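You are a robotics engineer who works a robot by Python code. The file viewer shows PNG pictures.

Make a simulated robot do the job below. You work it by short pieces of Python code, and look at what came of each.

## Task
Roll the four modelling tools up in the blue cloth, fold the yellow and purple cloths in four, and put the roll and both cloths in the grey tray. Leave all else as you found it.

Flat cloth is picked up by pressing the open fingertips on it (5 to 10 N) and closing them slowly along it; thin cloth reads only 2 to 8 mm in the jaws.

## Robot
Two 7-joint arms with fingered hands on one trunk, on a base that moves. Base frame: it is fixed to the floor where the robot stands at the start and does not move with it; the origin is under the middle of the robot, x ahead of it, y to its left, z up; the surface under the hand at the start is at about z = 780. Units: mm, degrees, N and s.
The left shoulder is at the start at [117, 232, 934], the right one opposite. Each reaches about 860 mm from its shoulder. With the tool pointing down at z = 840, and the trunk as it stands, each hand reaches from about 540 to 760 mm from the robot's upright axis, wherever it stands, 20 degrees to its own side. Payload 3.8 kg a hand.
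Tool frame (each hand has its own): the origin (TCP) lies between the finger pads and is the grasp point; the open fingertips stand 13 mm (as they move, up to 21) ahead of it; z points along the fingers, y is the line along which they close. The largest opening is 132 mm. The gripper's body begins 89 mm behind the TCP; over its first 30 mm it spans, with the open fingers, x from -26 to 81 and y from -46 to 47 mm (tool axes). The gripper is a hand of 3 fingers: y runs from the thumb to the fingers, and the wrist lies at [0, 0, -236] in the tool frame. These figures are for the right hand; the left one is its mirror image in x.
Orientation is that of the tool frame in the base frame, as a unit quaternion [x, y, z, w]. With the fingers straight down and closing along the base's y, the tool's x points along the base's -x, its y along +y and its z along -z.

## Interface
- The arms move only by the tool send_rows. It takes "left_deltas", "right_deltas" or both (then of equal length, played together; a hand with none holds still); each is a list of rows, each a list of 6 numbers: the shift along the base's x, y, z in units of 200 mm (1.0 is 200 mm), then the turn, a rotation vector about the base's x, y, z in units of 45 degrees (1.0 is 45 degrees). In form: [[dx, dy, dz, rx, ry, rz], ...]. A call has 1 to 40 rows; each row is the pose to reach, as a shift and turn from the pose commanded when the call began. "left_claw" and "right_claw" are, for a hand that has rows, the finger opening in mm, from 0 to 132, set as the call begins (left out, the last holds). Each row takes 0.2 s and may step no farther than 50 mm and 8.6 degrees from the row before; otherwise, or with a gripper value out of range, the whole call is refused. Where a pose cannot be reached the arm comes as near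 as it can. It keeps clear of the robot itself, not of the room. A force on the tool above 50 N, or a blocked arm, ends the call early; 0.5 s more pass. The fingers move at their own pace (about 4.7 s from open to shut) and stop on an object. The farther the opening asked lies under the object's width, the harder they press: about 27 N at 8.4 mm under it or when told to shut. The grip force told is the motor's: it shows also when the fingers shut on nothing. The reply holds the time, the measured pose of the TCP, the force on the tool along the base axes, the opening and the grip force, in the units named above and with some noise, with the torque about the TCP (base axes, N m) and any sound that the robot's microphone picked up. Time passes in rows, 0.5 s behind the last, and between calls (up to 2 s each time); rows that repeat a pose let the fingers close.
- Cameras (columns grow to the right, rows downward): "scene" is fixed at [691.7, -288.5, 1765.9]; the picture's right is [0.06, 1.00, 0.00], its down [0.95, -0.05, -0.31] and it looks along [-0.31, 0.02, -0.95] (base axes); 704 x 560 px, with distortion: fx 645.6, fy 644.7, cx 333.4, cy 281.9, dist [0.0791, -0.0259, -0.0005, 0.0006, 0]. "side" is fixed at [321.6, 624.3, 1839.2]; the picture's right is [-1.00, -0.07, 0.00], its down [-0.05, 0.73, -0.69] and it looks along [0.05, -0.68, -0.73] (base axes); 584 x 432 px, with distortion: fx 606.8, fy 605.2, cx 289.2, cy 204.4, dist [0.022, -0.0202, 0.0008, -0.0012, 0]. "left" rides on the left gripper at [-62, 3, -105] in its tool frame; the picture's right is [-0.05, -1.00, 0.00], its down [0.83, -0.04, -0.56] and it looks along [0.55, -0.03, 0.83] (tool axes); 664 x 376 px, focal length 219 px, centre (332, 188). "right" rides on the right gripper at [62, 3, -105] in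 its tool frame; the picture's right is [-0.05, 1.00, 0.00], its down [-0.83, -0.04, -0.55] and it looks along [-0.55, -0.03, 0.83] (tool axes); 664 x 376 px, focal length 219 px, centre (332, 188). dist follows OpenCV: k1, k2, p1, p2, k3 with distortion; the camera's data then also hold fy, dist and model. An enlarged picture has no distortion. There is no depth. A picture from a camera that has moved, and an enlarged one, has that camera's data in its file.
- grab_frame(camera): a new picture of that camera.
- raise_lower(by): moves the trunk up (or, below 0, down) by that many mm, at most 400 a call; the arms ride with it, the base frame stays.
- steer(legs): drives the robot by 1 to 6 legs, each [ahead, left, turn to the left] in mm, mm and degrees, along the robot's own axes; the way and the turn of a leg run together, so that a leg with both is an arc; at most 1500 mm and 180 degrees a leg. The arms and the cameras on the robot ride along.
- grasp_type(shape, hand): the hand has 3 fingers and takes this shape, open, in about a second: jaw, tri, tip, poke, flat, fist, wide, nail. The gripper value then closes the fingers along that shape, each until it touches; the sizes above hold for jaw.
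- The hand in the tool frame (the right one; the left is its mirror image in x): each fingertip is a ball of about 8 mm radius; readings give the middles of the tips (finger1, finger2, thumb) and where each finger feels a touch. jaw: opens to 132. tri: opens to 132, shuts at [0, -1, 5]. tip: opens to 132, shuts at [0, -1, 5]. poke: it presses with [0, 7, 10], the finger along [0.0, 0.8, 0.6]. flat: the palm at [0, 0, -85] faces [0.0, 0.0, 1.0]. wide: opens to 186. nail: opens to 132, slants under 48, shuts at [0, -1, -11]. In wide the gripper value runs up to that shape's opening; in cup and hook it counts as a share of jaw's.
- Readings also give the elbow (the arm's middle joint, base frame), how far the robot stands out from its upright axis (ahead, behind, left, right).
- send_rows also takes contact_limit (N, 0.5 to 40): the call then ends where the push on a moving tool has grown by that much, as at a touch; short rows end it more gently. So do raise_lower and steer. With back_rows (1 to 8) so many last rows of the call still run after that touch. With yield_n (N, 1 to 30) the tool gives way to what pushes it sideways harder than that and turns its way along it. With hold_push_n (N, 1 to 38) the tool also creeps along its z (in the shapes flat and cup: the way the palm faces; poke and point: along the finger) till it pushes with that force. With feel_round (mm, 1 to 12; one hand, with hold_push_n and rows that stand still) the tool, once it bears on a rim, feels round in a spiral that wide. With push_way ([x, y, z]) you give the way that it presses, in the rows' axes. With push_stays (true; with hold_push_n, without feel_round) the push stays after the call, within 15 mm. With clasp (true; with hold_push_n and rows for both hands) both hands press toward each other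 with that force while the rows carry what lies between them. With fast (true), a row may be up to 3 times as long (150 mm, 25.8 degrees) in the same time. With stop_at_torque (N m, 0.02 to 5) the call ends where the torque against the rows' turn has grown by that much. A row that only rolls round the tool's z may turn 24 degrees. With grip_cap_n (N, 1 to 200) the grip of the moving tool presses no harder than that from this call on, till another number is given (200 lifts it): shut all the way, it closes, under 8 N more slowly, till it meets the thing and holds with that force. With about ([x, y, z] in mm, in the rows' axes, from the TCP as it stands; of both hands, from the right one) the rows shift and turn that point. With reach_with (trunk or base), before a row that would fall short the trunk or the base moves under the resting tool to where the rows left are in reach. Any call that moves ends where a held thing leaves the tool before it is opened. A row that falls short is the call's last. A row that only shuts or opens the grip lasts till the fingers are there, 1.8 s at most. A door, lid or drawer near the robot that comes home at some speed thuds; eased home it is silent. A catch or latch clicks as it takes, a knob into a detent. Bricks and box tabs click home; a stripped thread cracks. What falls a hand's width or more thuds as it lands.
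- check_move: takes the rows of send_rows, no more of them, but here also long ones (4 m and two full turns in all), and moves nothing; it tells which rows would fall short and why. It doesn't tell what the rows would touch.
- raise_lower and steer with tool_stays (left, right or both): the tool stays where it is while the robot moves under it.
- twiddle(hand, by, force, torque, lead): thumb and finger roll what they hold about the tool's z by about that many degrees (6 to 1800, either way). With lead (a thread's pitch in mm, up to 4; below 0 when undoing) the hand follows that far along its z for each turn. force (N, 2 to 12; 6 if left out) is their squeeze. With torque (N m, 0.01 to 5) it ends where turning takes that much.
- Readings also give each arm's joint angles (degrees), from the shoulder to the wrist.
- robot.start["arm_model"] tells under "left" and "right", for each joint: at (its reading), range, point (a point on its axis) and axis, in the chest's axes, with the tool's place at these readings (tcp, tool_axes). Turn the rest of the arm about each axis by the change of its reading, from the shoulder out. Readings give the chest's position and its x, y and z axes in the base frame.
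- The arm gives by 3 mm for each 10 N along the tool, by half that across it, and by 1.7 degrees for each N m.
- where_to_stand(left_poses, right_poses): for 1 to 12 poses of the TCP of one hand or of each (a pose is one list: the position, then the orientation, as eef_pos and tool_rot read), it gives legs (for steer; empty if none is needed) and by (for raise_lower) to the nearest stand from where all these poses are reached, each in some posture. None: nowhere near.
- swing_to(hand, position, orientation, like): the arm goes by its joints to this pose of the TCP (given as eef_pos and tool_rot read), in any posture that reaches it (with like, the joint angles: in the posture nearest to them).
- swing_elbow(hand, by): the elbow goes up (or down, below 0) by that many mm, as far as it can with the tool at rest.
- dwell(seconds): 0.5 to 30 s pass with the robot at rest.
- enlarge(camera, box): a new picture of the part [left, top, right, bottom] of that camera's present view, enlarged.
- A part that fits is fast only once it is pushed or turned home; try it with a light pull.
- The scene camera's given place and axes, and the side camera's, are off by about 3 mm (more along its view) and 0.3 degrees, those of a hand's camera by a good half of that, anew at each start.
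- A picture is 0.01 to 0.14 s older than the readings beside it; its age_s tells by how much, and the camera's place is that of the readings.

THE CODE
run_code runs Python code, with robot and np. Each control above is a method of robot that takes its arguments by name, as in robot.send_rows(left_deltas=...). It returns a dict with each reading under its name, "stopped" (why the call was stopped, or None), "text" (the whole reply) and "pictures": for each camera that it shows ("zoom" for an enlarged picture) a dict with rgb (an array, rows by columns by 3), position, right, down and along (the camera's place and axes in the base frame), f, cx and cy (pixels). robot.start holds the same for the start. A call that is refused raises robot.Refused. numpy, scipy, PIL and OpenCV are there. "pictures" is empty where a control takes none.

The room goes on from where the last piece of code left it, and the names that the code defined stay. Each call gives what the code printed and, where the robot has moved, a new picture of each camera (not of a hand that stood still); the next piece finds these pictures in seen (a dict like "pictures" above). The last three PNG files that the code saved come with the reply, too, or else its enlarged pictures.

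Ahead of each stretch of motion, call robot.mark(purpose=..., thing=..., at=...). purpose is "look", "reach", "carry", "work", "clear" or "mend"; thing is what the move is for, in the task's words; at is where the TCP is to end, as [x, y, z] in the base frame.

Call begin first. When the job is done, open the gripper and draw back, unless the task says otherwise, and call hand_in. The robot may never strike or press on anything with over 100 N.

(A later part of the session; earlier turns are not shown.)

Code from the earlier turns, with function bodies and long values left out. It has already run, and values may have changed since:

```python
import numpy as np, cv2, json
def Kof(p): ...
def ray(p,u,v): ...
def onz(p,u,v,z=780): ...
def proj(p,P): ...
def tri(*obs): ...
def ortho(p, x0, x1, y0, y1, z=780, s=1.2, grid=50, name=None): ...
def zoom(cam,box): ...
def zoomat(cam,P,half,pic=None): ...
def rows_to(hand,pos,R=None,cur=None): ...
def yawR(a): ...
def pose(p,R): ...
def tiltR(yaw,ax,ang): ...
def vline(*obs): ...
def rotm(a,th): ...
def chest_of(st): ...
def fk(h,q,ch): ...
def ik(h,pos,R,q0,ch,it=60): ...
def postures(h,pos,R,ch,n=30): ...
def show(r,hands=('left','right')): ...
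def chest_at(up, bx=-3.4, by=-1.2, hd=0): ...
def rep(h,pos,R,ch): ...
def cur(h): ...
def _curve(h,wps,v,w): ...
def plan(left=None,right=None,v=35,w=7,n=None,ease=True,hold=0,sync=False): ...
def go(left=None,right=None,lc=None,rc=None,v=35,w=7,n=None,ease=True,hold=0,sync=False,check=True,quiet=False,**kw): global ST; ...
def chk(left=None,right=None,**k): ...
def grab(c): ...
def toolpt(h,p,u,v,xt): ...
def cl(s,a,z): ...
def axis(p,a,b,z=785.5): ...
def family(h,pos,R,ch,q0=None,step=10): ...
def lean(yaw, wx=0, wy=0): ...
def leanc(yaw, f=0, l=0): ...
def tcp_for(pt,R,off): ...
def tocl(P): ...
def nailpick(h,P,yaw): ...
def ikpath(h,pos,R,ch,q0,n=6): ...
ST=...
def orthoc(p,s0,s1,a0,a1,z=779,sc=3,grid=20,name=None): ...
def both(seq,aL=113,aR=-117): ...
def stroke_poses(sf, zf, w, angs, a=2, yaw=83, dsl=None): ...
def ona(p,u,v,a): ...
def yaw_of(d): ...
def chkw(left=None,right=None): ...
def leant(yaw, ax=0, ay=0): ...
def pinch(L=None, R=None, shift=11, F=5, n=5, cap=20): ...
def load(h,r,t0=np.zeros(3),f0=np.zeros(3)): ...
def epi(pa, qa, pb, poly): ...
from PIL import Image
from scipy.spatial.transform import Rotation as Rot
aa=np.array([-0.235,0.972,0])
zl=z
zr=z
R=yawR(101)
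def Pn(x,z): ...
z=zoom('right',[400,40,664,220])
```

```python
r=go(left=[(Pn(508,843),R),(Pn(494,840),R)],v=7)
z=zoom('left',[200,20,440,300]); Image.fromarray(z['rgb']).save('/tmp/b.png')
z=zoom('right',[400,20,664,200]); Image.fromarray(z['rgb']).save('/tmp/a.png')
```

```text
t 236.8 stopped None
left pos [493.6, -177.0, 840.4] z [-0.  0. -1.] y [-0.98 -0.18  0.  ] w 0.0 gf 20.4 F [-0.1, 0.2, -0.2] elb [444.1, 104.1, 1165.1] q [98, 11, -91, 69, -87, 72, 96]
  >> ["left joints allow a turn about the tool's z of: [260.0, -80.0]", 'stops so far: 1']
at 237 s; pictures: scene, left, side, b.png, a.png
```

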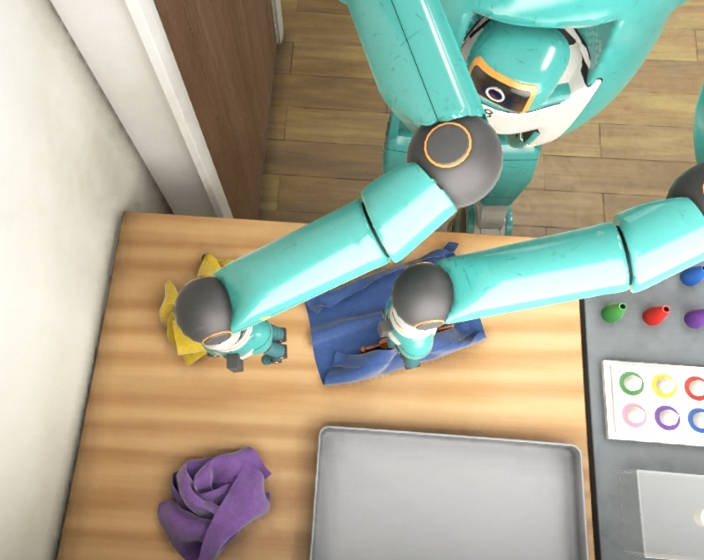

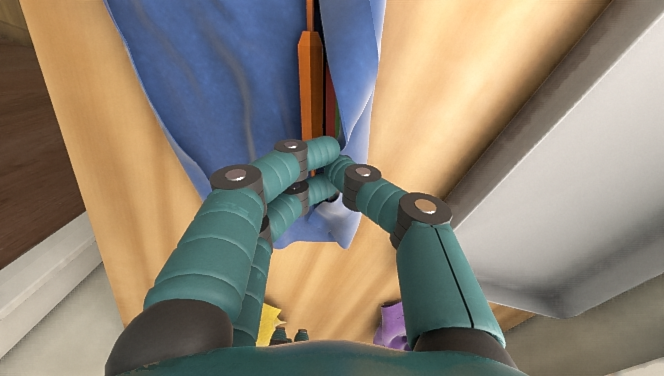

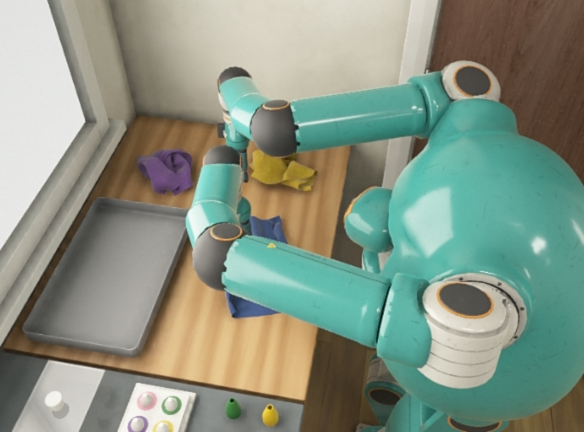

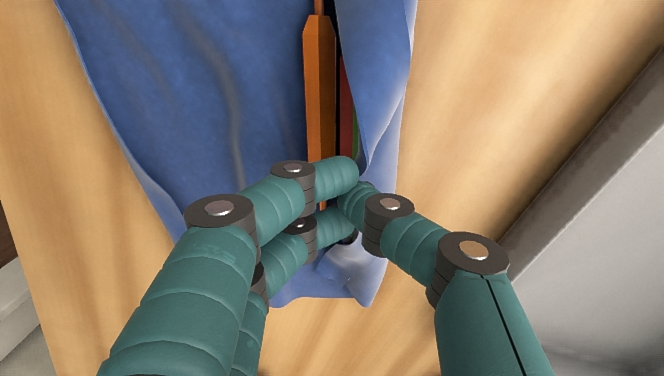

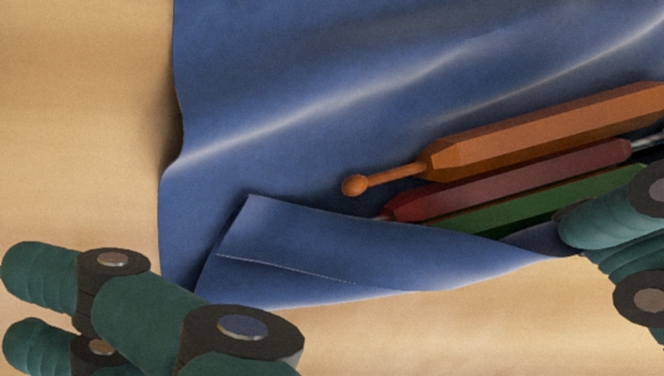

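```python
r=go(left=[(Pn(482,830),R),(Pn(474,814),R)],v=8)
P=cur('left')[0]
r=go(left=[(P+np.array([0,0,3.]),R)],lc=12,n=3,quiet=True)
r=go(left=[(P+np.array([0,0,22.]),R),(np.array([462,-62,840.]),yawR(105))],v=28)
z=zoom('scene',[285,235,505,410])
ortho(z,320,590,-345,-25,z=788,s=3,grid=20,name='/tmp/a.png')
z=zoom('right',[400,0,664,200]); Image.fromarray(z['rgb']).save('/tmp/b.png')
z=zoom('left',[180,60,480,330]); Image.fromarray(z['rgb']).save('/tmp/c.png')
```

```text
t 238.3 stopped None
left pos [473.5, -181.7, 813.9] z [-0.  0. -1.] y [-0.98 -0.19  0.  ] w 0.0 gf 19.9 F [-0.1, -0.1, 0.4] elb [440.1, 98.1, 1151.0] q [96, 9, -93, 70, -89, 70, 100]
  >> ["left joints allow a turn about the tool's z of: [270.0, -70.0]", 'stops so far: 1']
t 241.0 stopped None
left pos [462.2, -61.7, 840.6] z [ 0.   -0.01 -1.  ] y [-0.97 -0.26  0.  ] w 12.2 gf 0.0 F [0.0, -0.1, -0.4] elb [468.0, 218.0, 1187.0] q [96, 32, -94, 101, -93, 68, 112]
  >> ["left joints allow a turn about the tool's z of: [280.0, -60.0]", 'stops so far: 1']
at 241 s; pictures: scene, left, side, a.png, b.png, c.png
```

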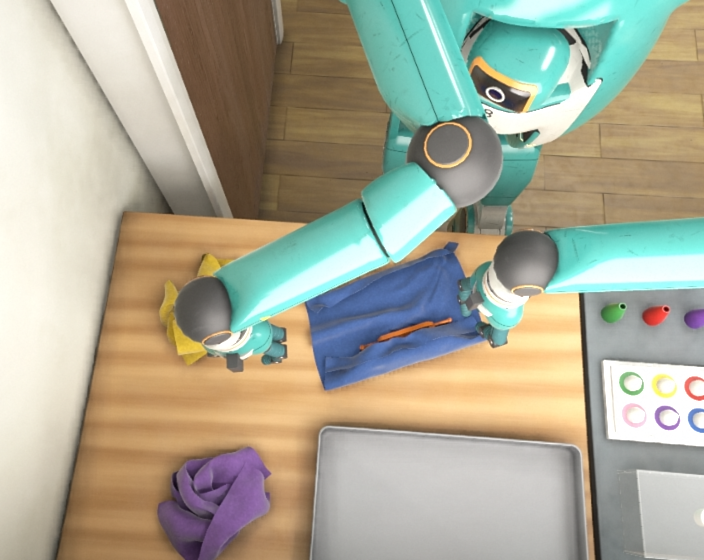

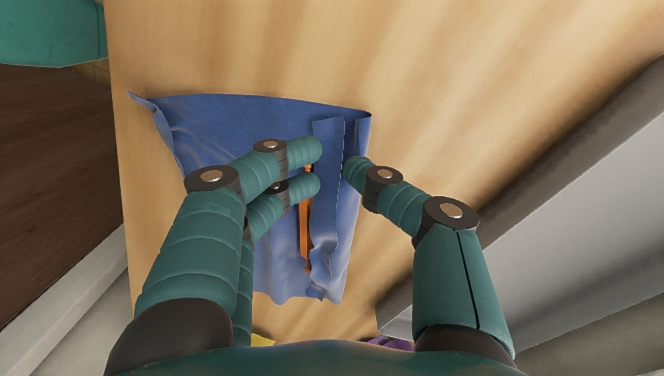

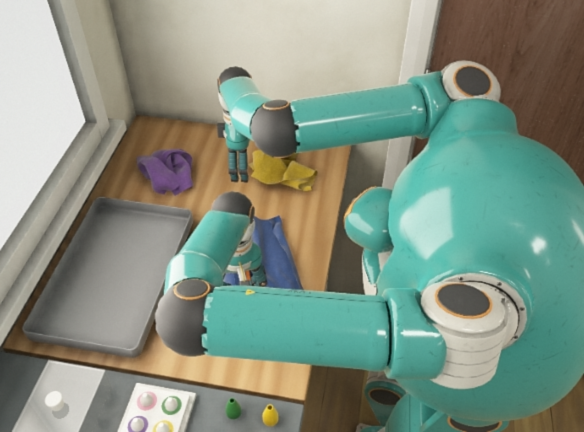

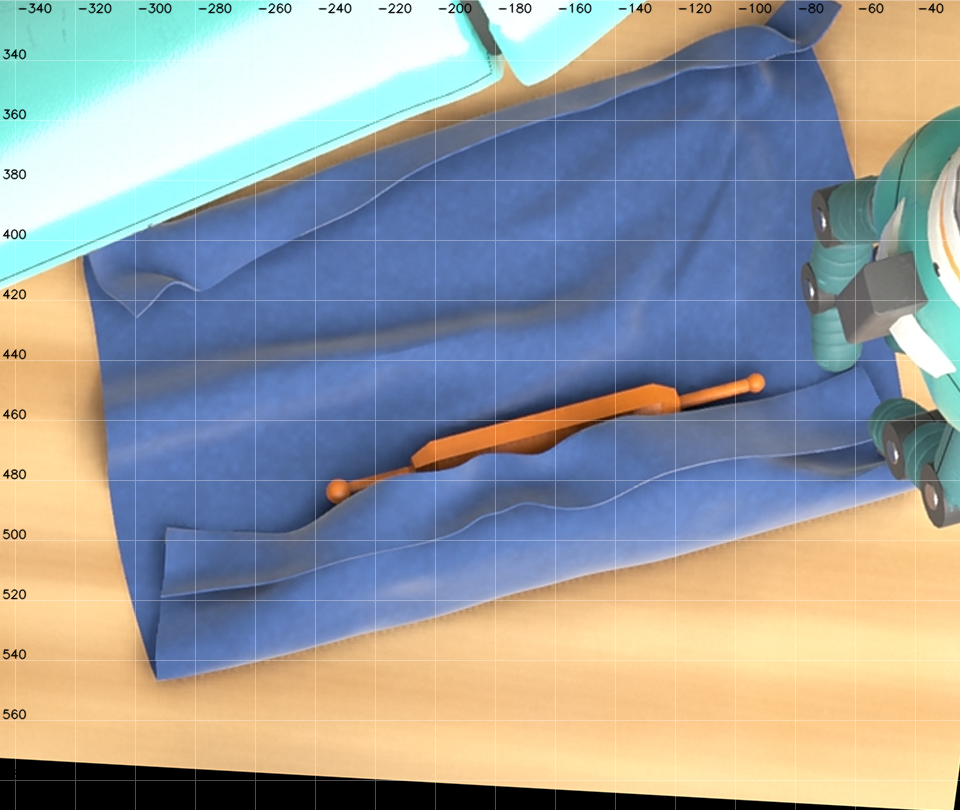

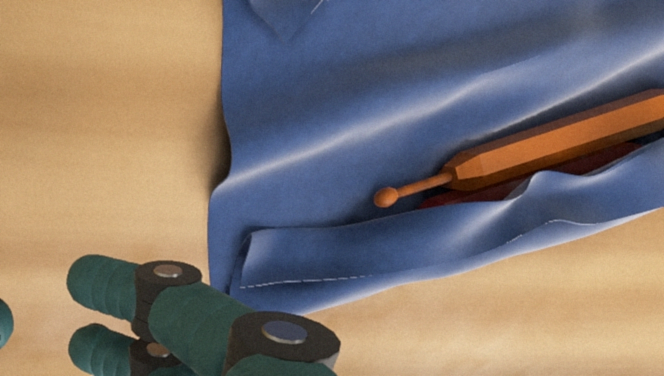

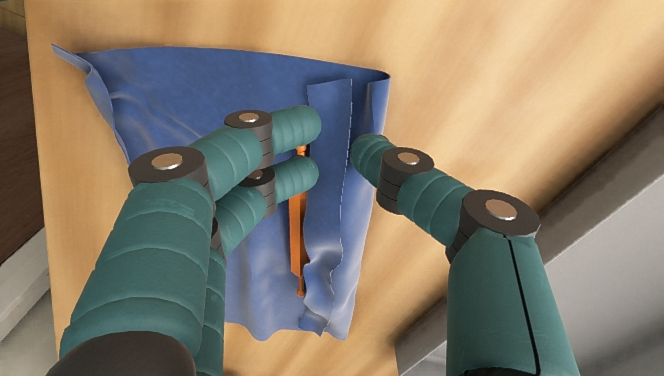

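```python
WR=[(np.array([522,-282,826.]),yawR(-75))]
WL=[(np.array([476,-62,826.]),yawR(101))]
print(chkw(left=WL,right=WR))
r=go(left=WL,right=WR,lc=4,rc=4,v=30,w=8,sync=True)
l=grab('left'); p=grab('right')
ortho(l,410,520,-120,-20,z=788,s=6,grid=10,name='/tmp/a.png')
ortho(p,460,570,-320,-210,z=788,s=6,grid=10,name='/tmp/b.png')
```

```text
every row is in reach
True
t 243.7 stopped None
left pos [475.8, -62.4, 826.0] z [-0.  0. -1.] y [-0.98 -0.19  0.  ] w 4.3 gf 0.1 F [-0.1, 0.1, -0.3] elb [467.1, 212.0, 1176.9] q [95, 30, -95, 96, -93, 68, 105]
right pos [522.2, -281.1, 826.4] z [-0.   -0.01 -1.  ] y [ 0.97  0.26 -0.  ] w 4.3 gf 0.1 F [0.0, -0.1, -0.2] elb [350.1, -68.0, 1183.0] q [113, -24, 136, 94, 92, 66, 108]
  >> ["left joints allow a turn about the tool's z of: [270.0, -70.0]", "right joints allow a turn about the tool's z of: [60.0, -280.0]", 'stops so far: 1']
at 244 s; pictures: scene, right, left, side, a.png, b.png
```

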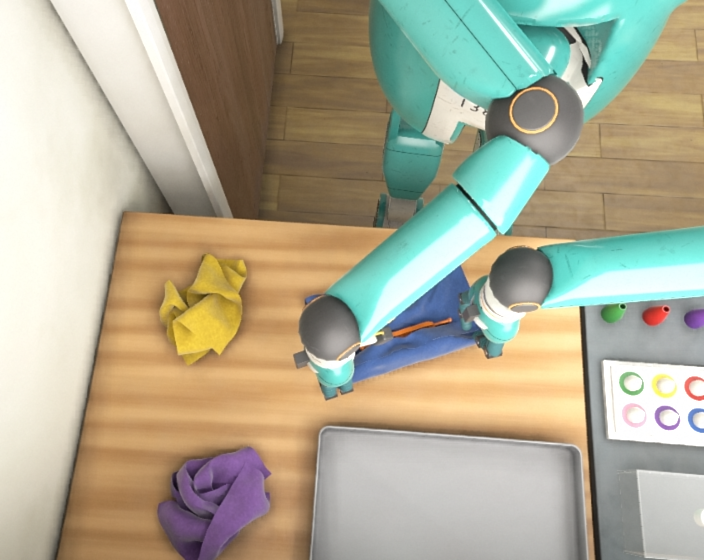

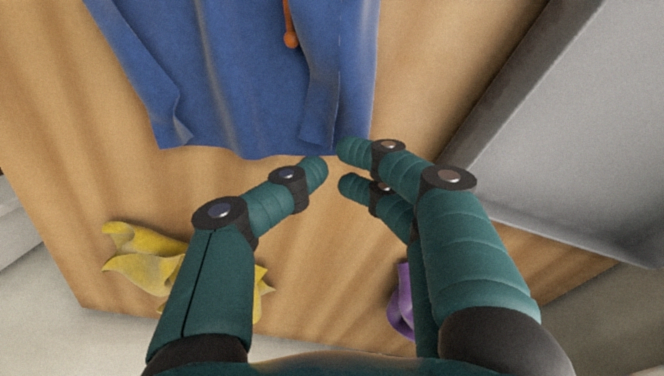

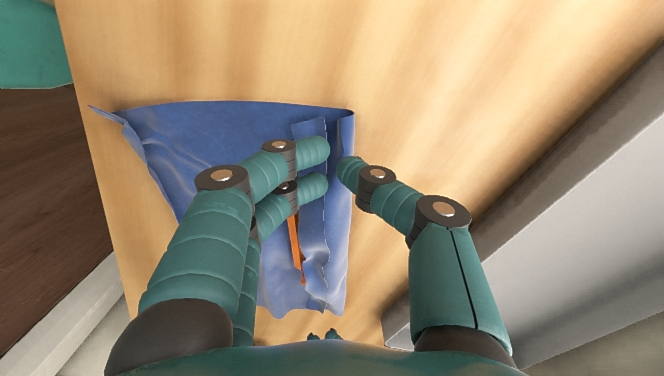

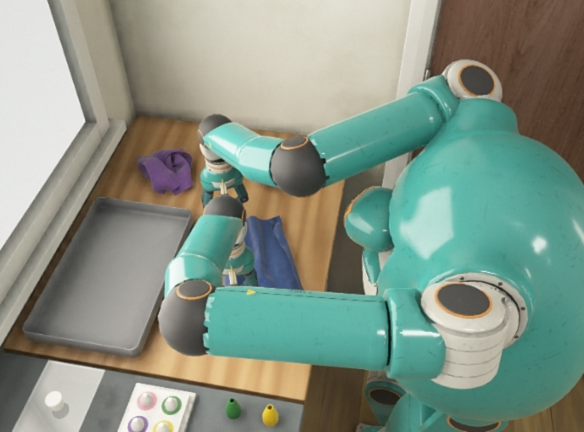

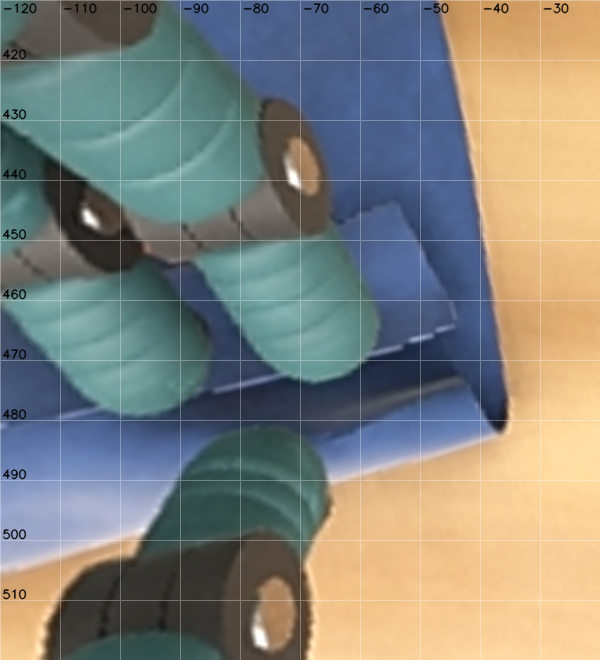

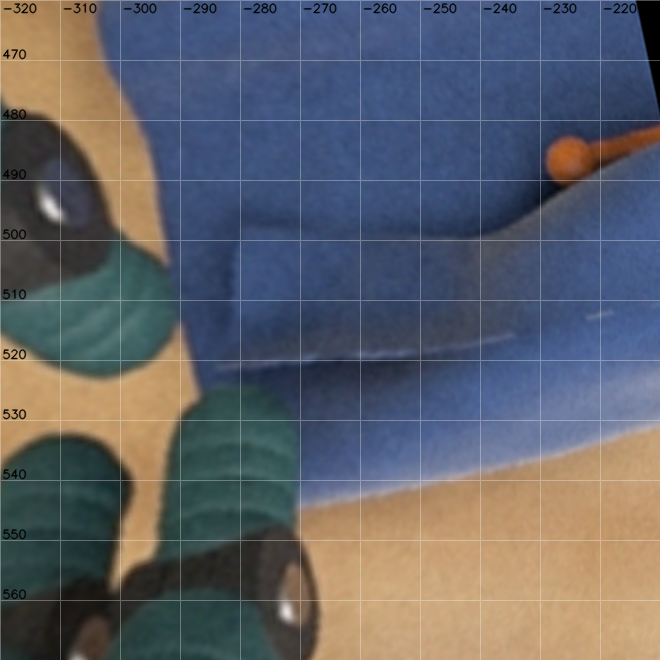

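```python
def tilt(yaw,f): return Rot.from_rotvec(np.radians(f)*aa)*yawR(yaw)   # f>0: wrist to far side
RL0=tilt(100,2.5); RL1=tilt(100,0.4); RR0=tilt(-77,-0.5)
print(RL0.apply([0,0,1]))
A=np.array([475.3,-65,797.]); B=np.array([525.5,-267.3,797.])
nl=-yawR(100).apply([0,1,0]); nr=yawR(-77).apply([0,1,0])
print(chkw(left=[(A,RL0),(A-nl*23-[0,0,4],RL1)],right=[(B,RR0),(B-nr*23-[0,0,4],RR0)]))
```

```text
[-0.04239804 -0.01025056 -0.99904821]
every row is in reach
True
at 244 s; pictures: scene, side
```

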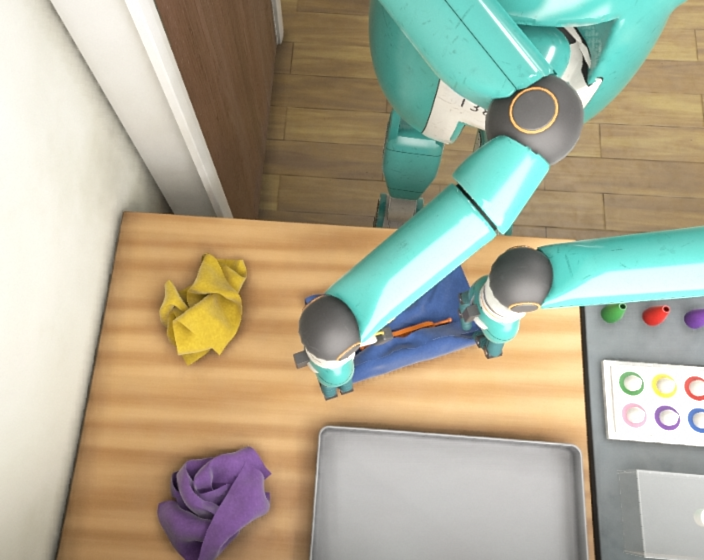

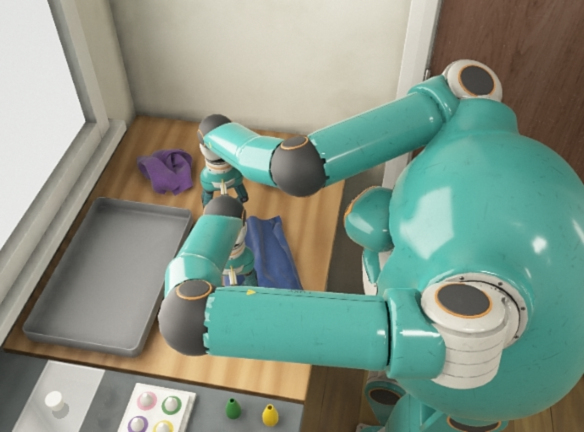

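```python
robot.mark(purpose="mend",thing="blue cloth",at=[452,-69,794])
r=go(left=[(A,RL0)],right=[(B,RR0)],v=12,quiet=True)
r=go(left=[(A-[0,0,2.5],RL0)],right=[(B-[0,0,2.5],RR0)],n=4,hold_push_n=4,check=False)
print(ST['left_torque'],ST['right_torque'])
PL=cur('left')[0]; PR=cur('right')[0]
r=go(left=[(PL-nl*23,RL1)],right=[(PR-nr*23,RR0)],lc=50,rc=50,n=8,ease=False,hold=1,hold_push_n=4,check=False)
print(ST['left_torque'],ST['right_torque'])
z=zoom('right',[180,0,480,260]); Image.fromarray(z['rgb']).save('/tmp/b.png')
z=zoom('left',[180,100,480,370]); Image.fromarray(z['rgb']).save('/tmp/c.png')
```

```text
t 245.9 stopped None
left pos [475.4, -65.4, 792.7] z [-0.04 -0.01 -1.  ] y [-0.98 -0.18  0.04] w 4.3 gf 0.0 F [0.1, 0.6, 6.1] elb [464.9, 210.1, 1152.1] q [91, 28, -96, 92, -94, 65, 101]
right pos [525.6, -267.0, 791.1] z [ 0.01 -0.   -1.  ] y [0.97 0.22 0.01] w 4.7 gf 0.1 F [-1.4, 0.6, 6.5] elb [349.9, -70.0, 1170.0] q [111, -24, 139, 91, 94, 61, 111]
  >> ["left joints allow a turn about the tool's z of: [270.0, -70.0]", "right joints allow a turn about the tool's z of: [60.0, -280.0]", 'stops so far: 1']
[0.02, -0.04, 0.0] [-0.03, 0.05, -0.01]
t 248.2 stopped None
left pos [452.6, -69.1, 791.0] z [-0.01 -0.   -1.  ] y [-0.99 -0.17  0.01] w 25.9 gf 0.9 F [0.4, 0.8, 8.0] elb [464.9, 201.9, 1153.0] q [92, 27, -97, 96, -98, 66, 108]
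right pos [503.3, -272.3, 791.0] z [ 0.  0. -1.] y [0.97 0.22 0.  ] w 46.4 gf 0.1 F [1.0, 0.1, 4.3] elb [346.7, -64.0, 1172.9] q [113, -25, 140, 96, 96, 61, 107]
  >> ["left joints allow a turn about the tool's z of: [280.0, -90.0]", "right joints allow a turn about the tool's z of: [60.0, -270.0]", 'stops so far: 1']
[0.05, -0.13, 0.01] [-0.03, 0.1, 0.0]
at 248 s; pictures: scene, right, left, side, b.png, c.png
```

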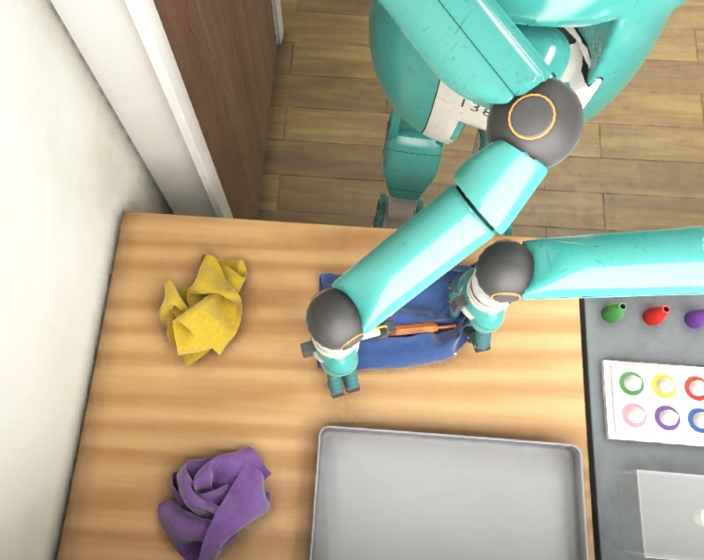

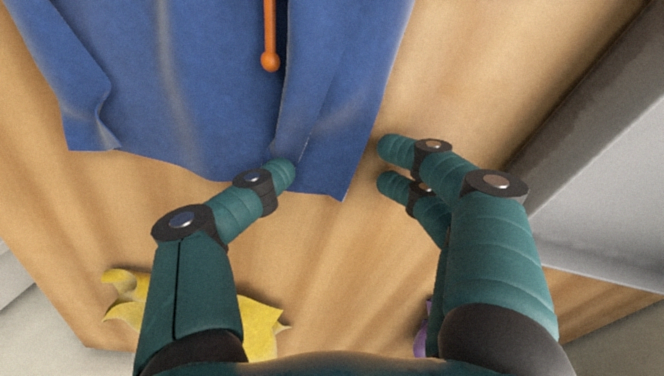

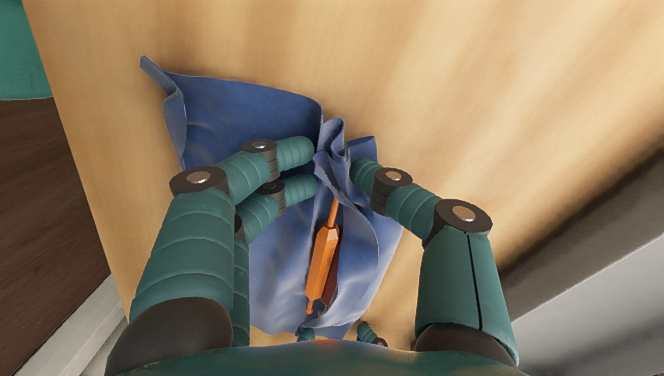

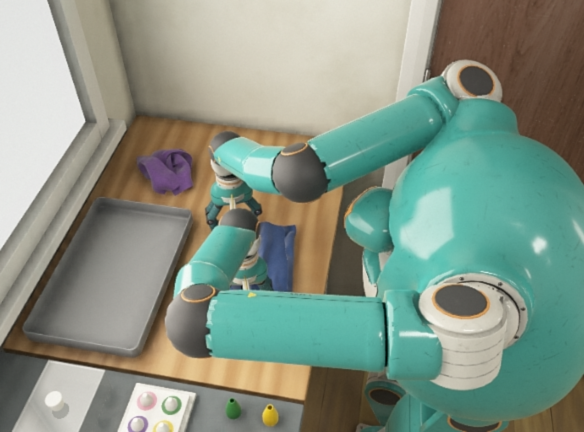

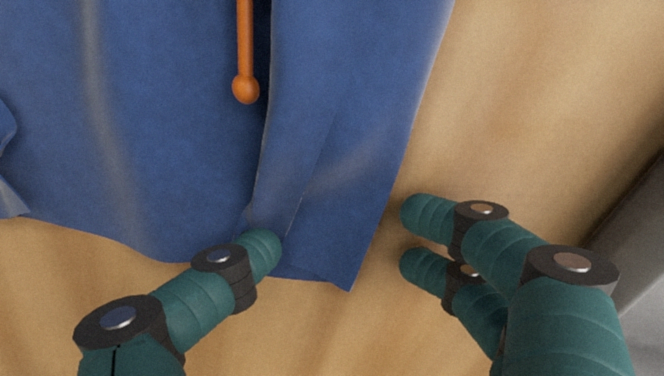

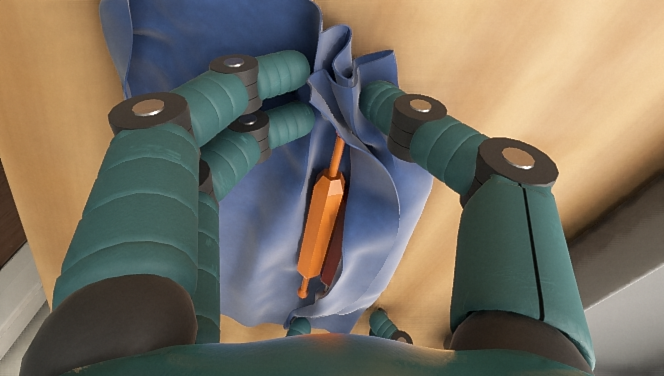

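```python
PL,RL=cur('left'); PR,RR=cur('right')
r=go(left=[(PL+[0,0,30],RL),(np.array([385,-25,850.]),lean(104,0,6))],right=[(PR+[0,0,30],RR),(np.array([420,-345,850.]),lean(-55,0,-6))],lc=30,rc=30,v=30,sync=True)
z=zoom('scene',[285,235,505,410])
ortho(z,320,590,-345,-25,z=788,s=3,grid=20,name='/tmp/a.png')
```

```text
t 249.9 stopped None
left pos [384.8, -24.6, 846.5] z [-0.   -0.1  -0.99] y [-0.97 -0.24  0.03] w 30.2 gf 0.0 F [-0.3, -0.3, -0.3] elb [465.0, 267.8, 1187.0] q [94, 40, -95, 123, -104, 65, 127]
right pos [420.7, -344.9, 849.1] z [ 0.    0.11 -0.99] y [0.82 0.57 0.06] w 31.0 gf 0.1 F [-0.2, 0.2, -0.2] elb [372.2, -107.9, 1217.8] q [117, -14, 140, 115, 97, 70, 59]
  >> ["left joints allow a turn about the tool's z of: [300.0, -50.0]", "right joints allow a turn about the tool's z of: [110.0, -230.0]", 'stops so far: 1']
at 250 s; pictures: scene, right, left, side, a.png
```

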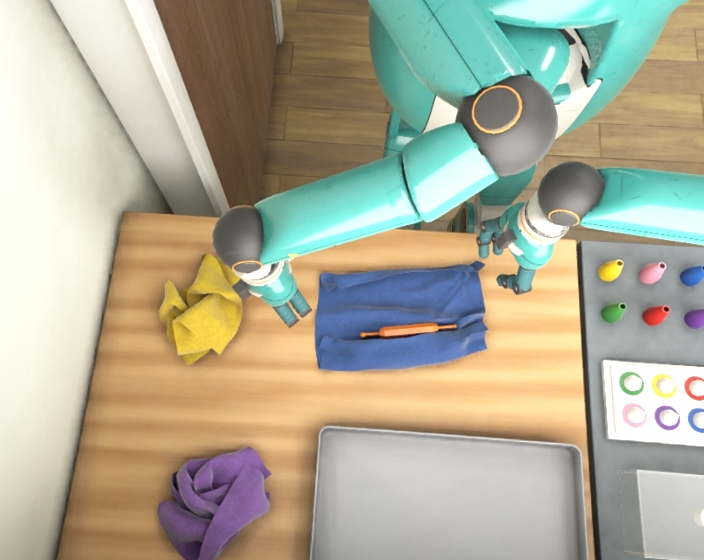

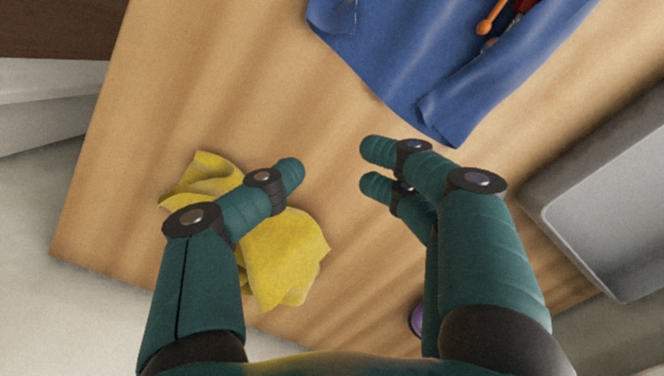

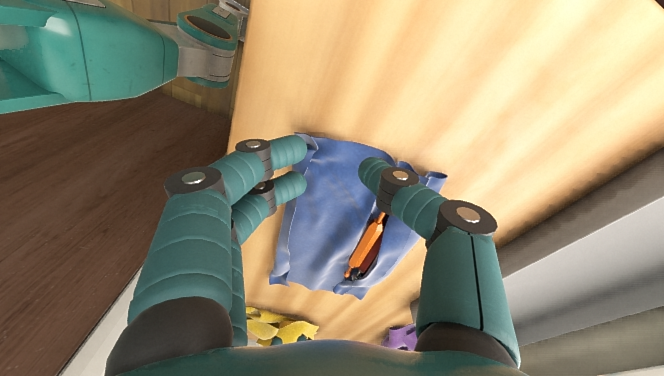

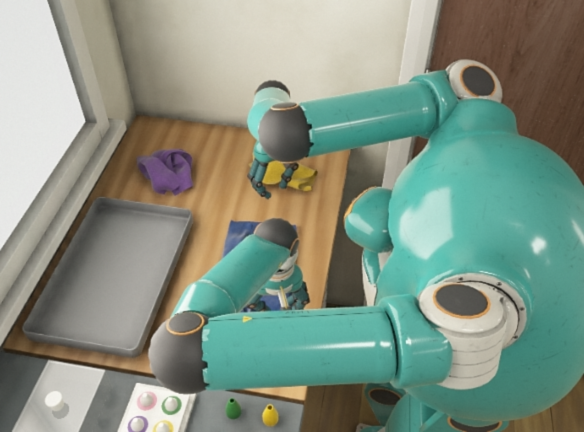

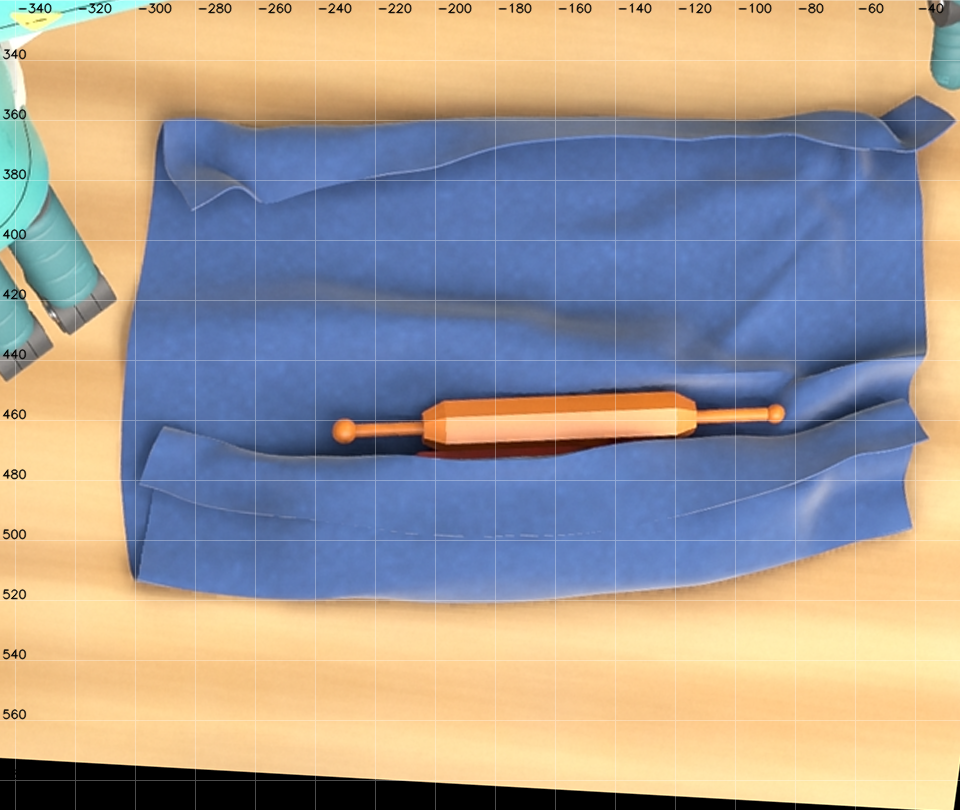

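```python
aa=np.array([-0.042,0.999,0]); nn=np.array([0.999,0.042,0])
Rt=tilt(92.4,-2.0)
P0=np.array([429,-159,795.])
WR=[(np.array([430,-375,852.]),lean(-55,0,-6))]
W=[(np.array([425,-150,822.]),Rt),(P0,Rt)]
print(chkw(left=W,right=WR))
robot.mark(purpose="mend",thing="modelling tools",at=[445,-158,793])
r=go(left=W,right=WR,lc=5,v=26,quiet=True)
r=go(left=[(P0-np.array([0,0,1.5]),Rt)],n=3,hold_push_n=3,check=False)
P=cur('left')[0]
r=go(left=[(P+nn*17.5,Rt)],lc=38,n=6,ease=False,hold=1,hold_push_n=3,check=False)
z=zoom('scene',[285,245,505,420])
ortho(z,340,610,-345,-25,z=788,s=3,grid=20,name='/tmp/a.png')
```

```text
every row is in reach
True
t 252.8 stopped None
left pos [428.8, -159.3, 792.2] z [ 0.03  0.   -1.  ] y [-1.   -0.05 -0.03] w 4.7 gf 0.0 F [-0.6, 0.6, 4.5] elb [446.0, 114.1, 1145.2] q [95, 11, -96, 84, -96, 68, 105]
  >> ["left joints allow a turn about the tool's z of: [270.0, -70.0]", 'stops so far: 1']
t 254.7 stopped None
left pos [445.2, -158.9, 793.3] z [ 0.03  0.   -1.  ] y [-1.   -0.04 -0.03] w 36.7 gf 0.1 F [-1.5, -0.1, 4.0] elb [446.0, 117.0, 1144.0] q [94, 12, -95, 81, -96, 68, 101]
  >> ["left joints allow a turn about the tool's z of: [270.0, -70.0]", 'stops so far: 1']
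at 255 s; pictures: scene, right, left, side, a.png
```

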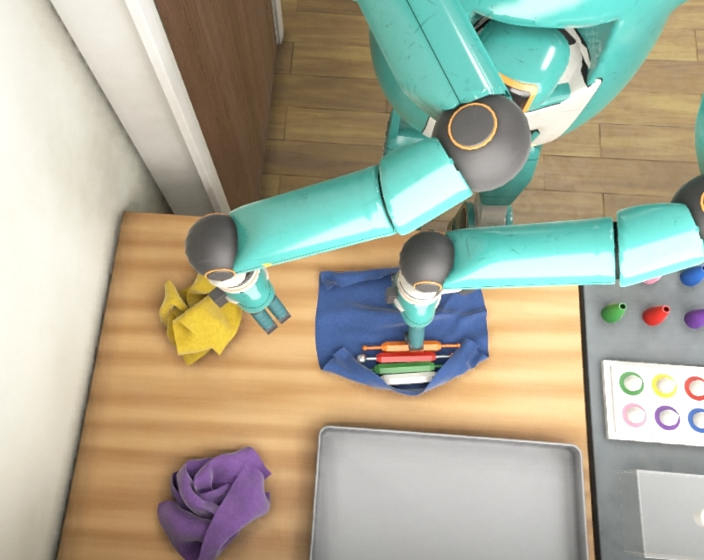

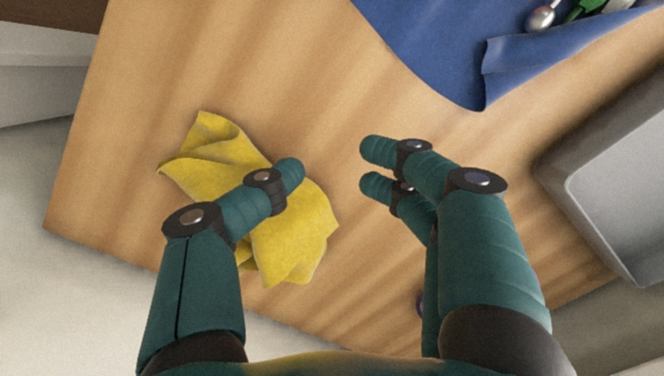

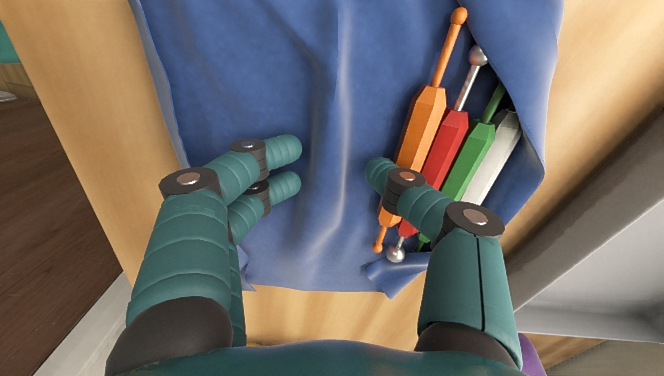

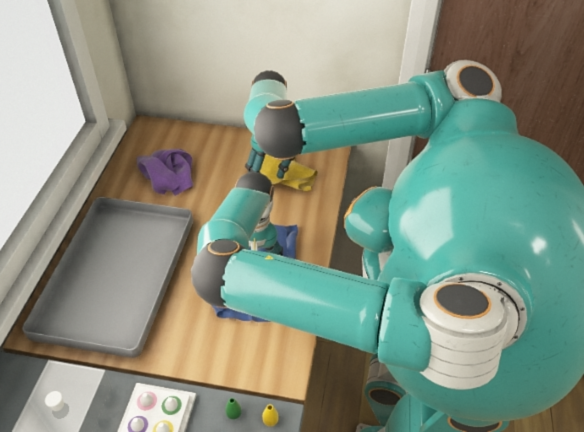

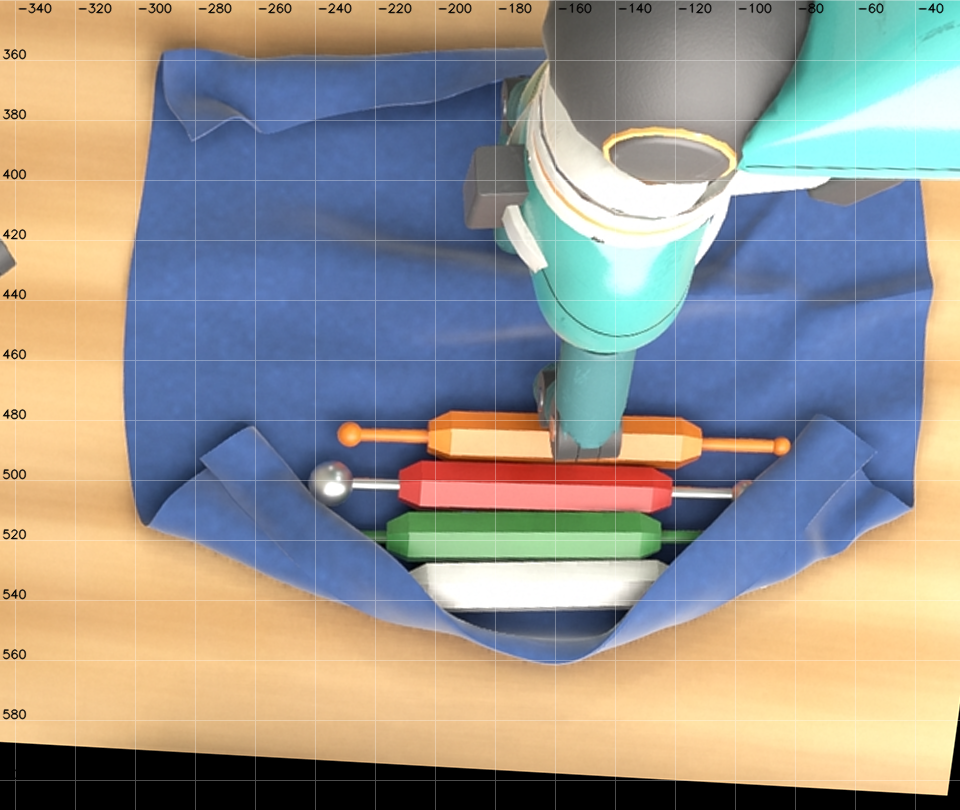

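```python
P,R=cur('left'); R=yawR(91)
robot.mark(purpose="mend",thing="blue cloth",at=[563,-159,804])
r=go(left=[(P+np.array([0,0,27]),R),(np.array([515,-158,846.]),R),(np.array([558,-158,838.]),R),(np.array([564,-158,822.]),R)],lc=18,v=28)
z=zoom('left',[230,40,440,300]); Image.fromarray(z['rgb']).save('/tmp/b.png'); zl=z
z=zoom('right',[440,0,664,130]); Image.fromarray(z['rgb']).save('/tmp/a.png'); zr=z
```

```text
t 256.5 stopped None
left pos [565.4, -157.3, 820.8] z [ 0.01 -0.01 -1.  ] y [-1.   -0.02 -0.01] w 18.4 gf 0.0 F [-0.1, 0.1, -0.4] elb [441.0, 103.1, 1142.2] q [94, 9, -90, 53, -87, 73, 72]
  >> ["left joints allow a turn about the tool's z of: [240.0, -100.0]", 'stops so far: 1']
at 256 s; pictures: scene, left, side, b.png, a.png
```

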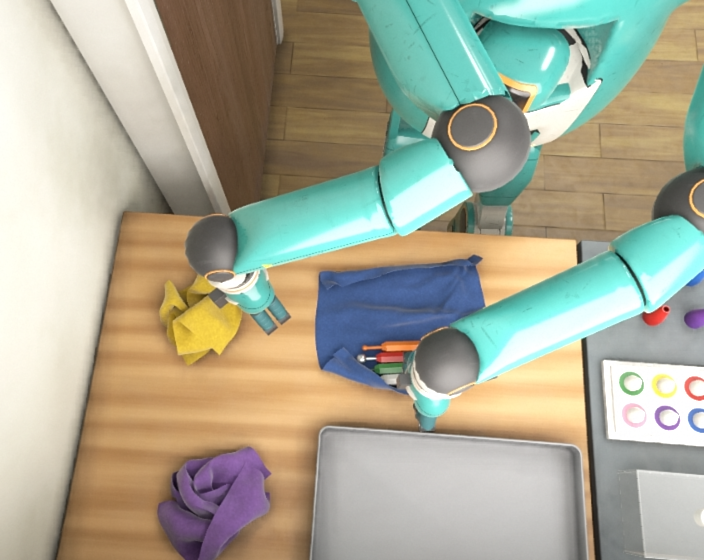

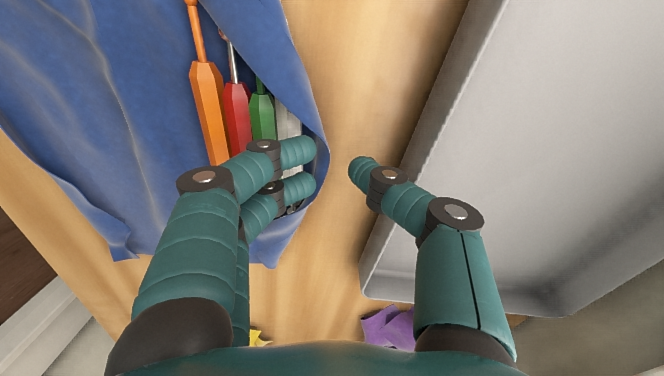

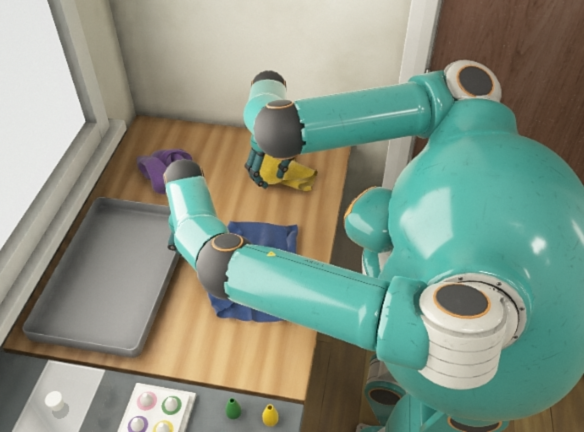

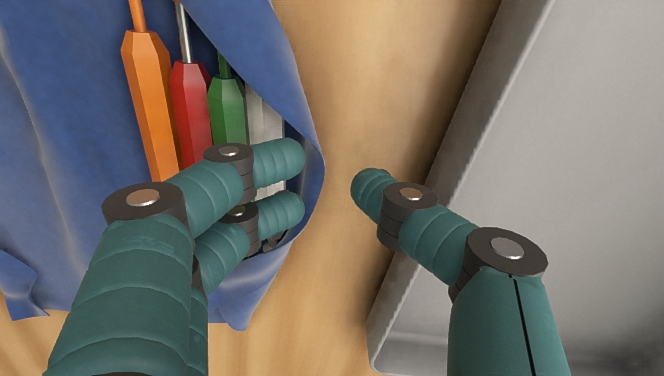

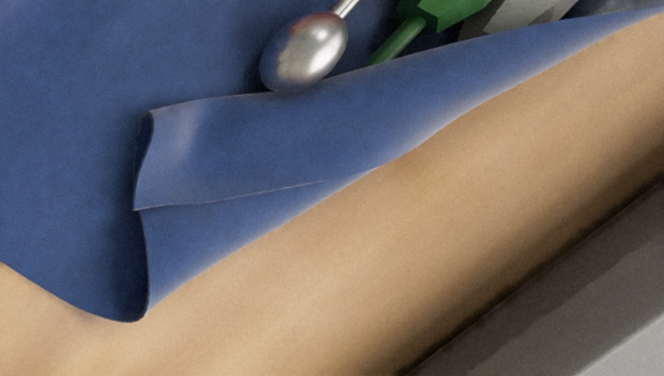

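```python
R=yawR(91)
r=go(left=[(np.array([565,-158,806.]),R)],v=9,quiet=True)
r=go(left=[(np.array([562,-158,803.5]),R)],lc=0,n=3,hold=2,grip_cap_n=20)
def Pn(x,z): return np.array([x,-158+(x-563)*(-0.01),z])
r=go(left=[(Pn(555,822),R),(Pn(543,837),R),(Pn(526,846),R),(Pn(508,846),R),(Pn(494,840),R)],v=10)
z=zoom('left',[200,20,440,300]); Image.fromarray(z['rgb']).save('/tmp/b.png')
z=zoom('scene',[300,255,500,410]); Image.fromarray(z['rgb']).save('/tmp/a.png')
```

```text
t 258.8 stopped None
left pos [562.2, -158.6, 803.7] z [-0.  0. -1.] y [-1.   -0.02 -0.  ] w 0.0 gf 6.0 F [-0.2, 0.2, -0.2] elb [436.1, 96.2, 1132.1] q [93, 7, -90, 50, -87, 72, 71]
  >> ["left joints allow a turn about the tool's z of: [240.0, -100.0]", 'stops so far: 1']
t 261.4 stopped None
left pos [493.1, -156.6, 840.6] z [-0.  0. -1.] y [-1.   -0.02 -0.  ] w 0.0 gf 20.3 F [0.0, 0.1, -0.3] elb [452.1, 125.0, 1166.1] q [97, 14, -90, 75, -89, 73, 89]
  >> ["left joints allow a turn about the tool's z of: [260.0, -80.0]", 'stops so far: 1']
at 262 s; pictures: scene, left, side, b.png, a.png
```

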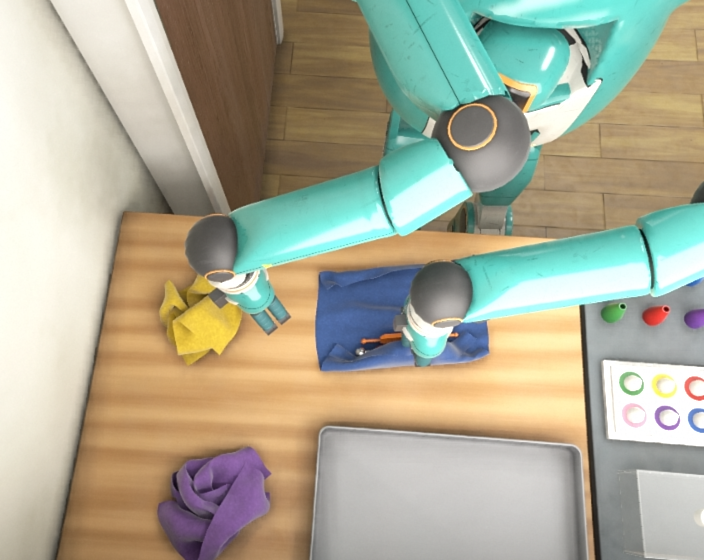

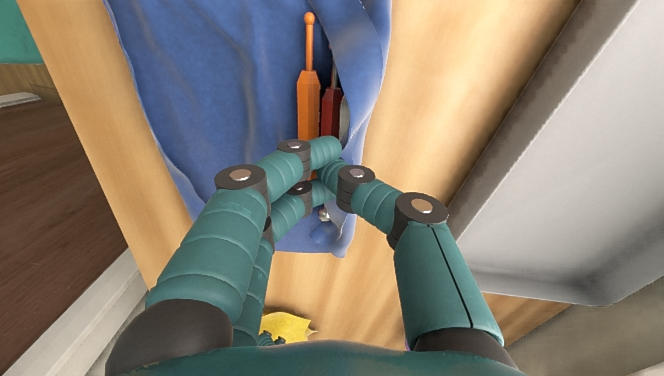

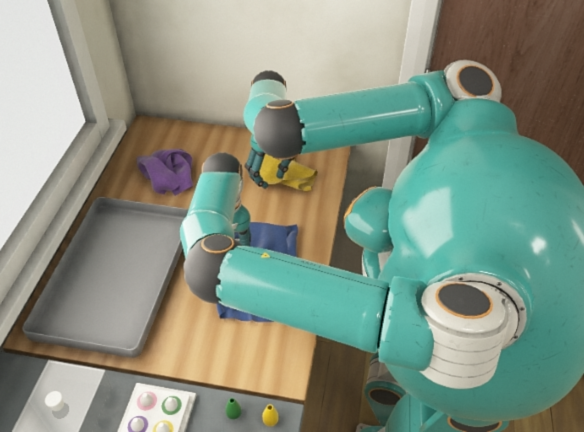

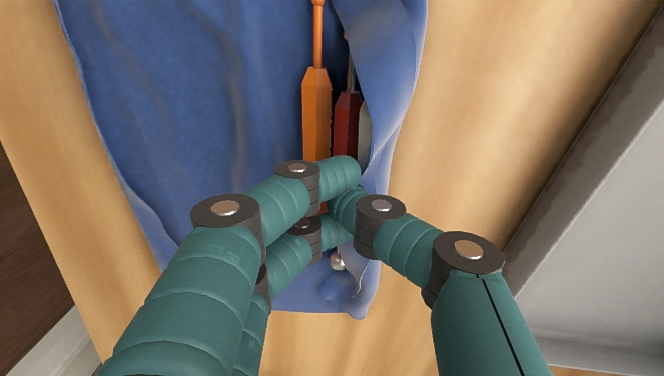

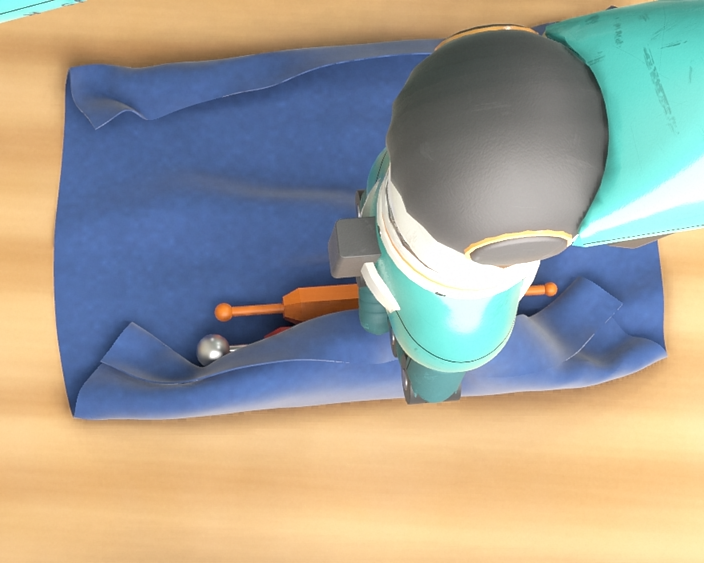

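```python
r=go(left=[(Pn(478,840),R),(Pn(462,830),R)],v=8)
z=zoom('left',[200,20,440,300]); Image.fromarray(z['rgb']).save('/tmp/b.png')
z=zoom('scene',[285,245,505,420])
ortho(z,340,560,-325,-25,z=795,s=3,grid=20,name='/tmp/a.png')
```

```text
t 263.0 stopped None
left pos [462.3, -156.8, 829.3] z [ 0.   -0.01 -1.  ] y [-1.   -0.02  0.  ] w 0.0 gf 20.4 F [0.0, 0.2, -0.2] elb [451.9, 128.2, 1162.1] q [96, 15, -92, 81, -91, 71, 95]
  >> ["left joints allow a turn about the tool's z of: [260.0, -70.0]", 'stops so far: 1']
at 263 s; pictures: scene, left, side, b.png, a.png
```

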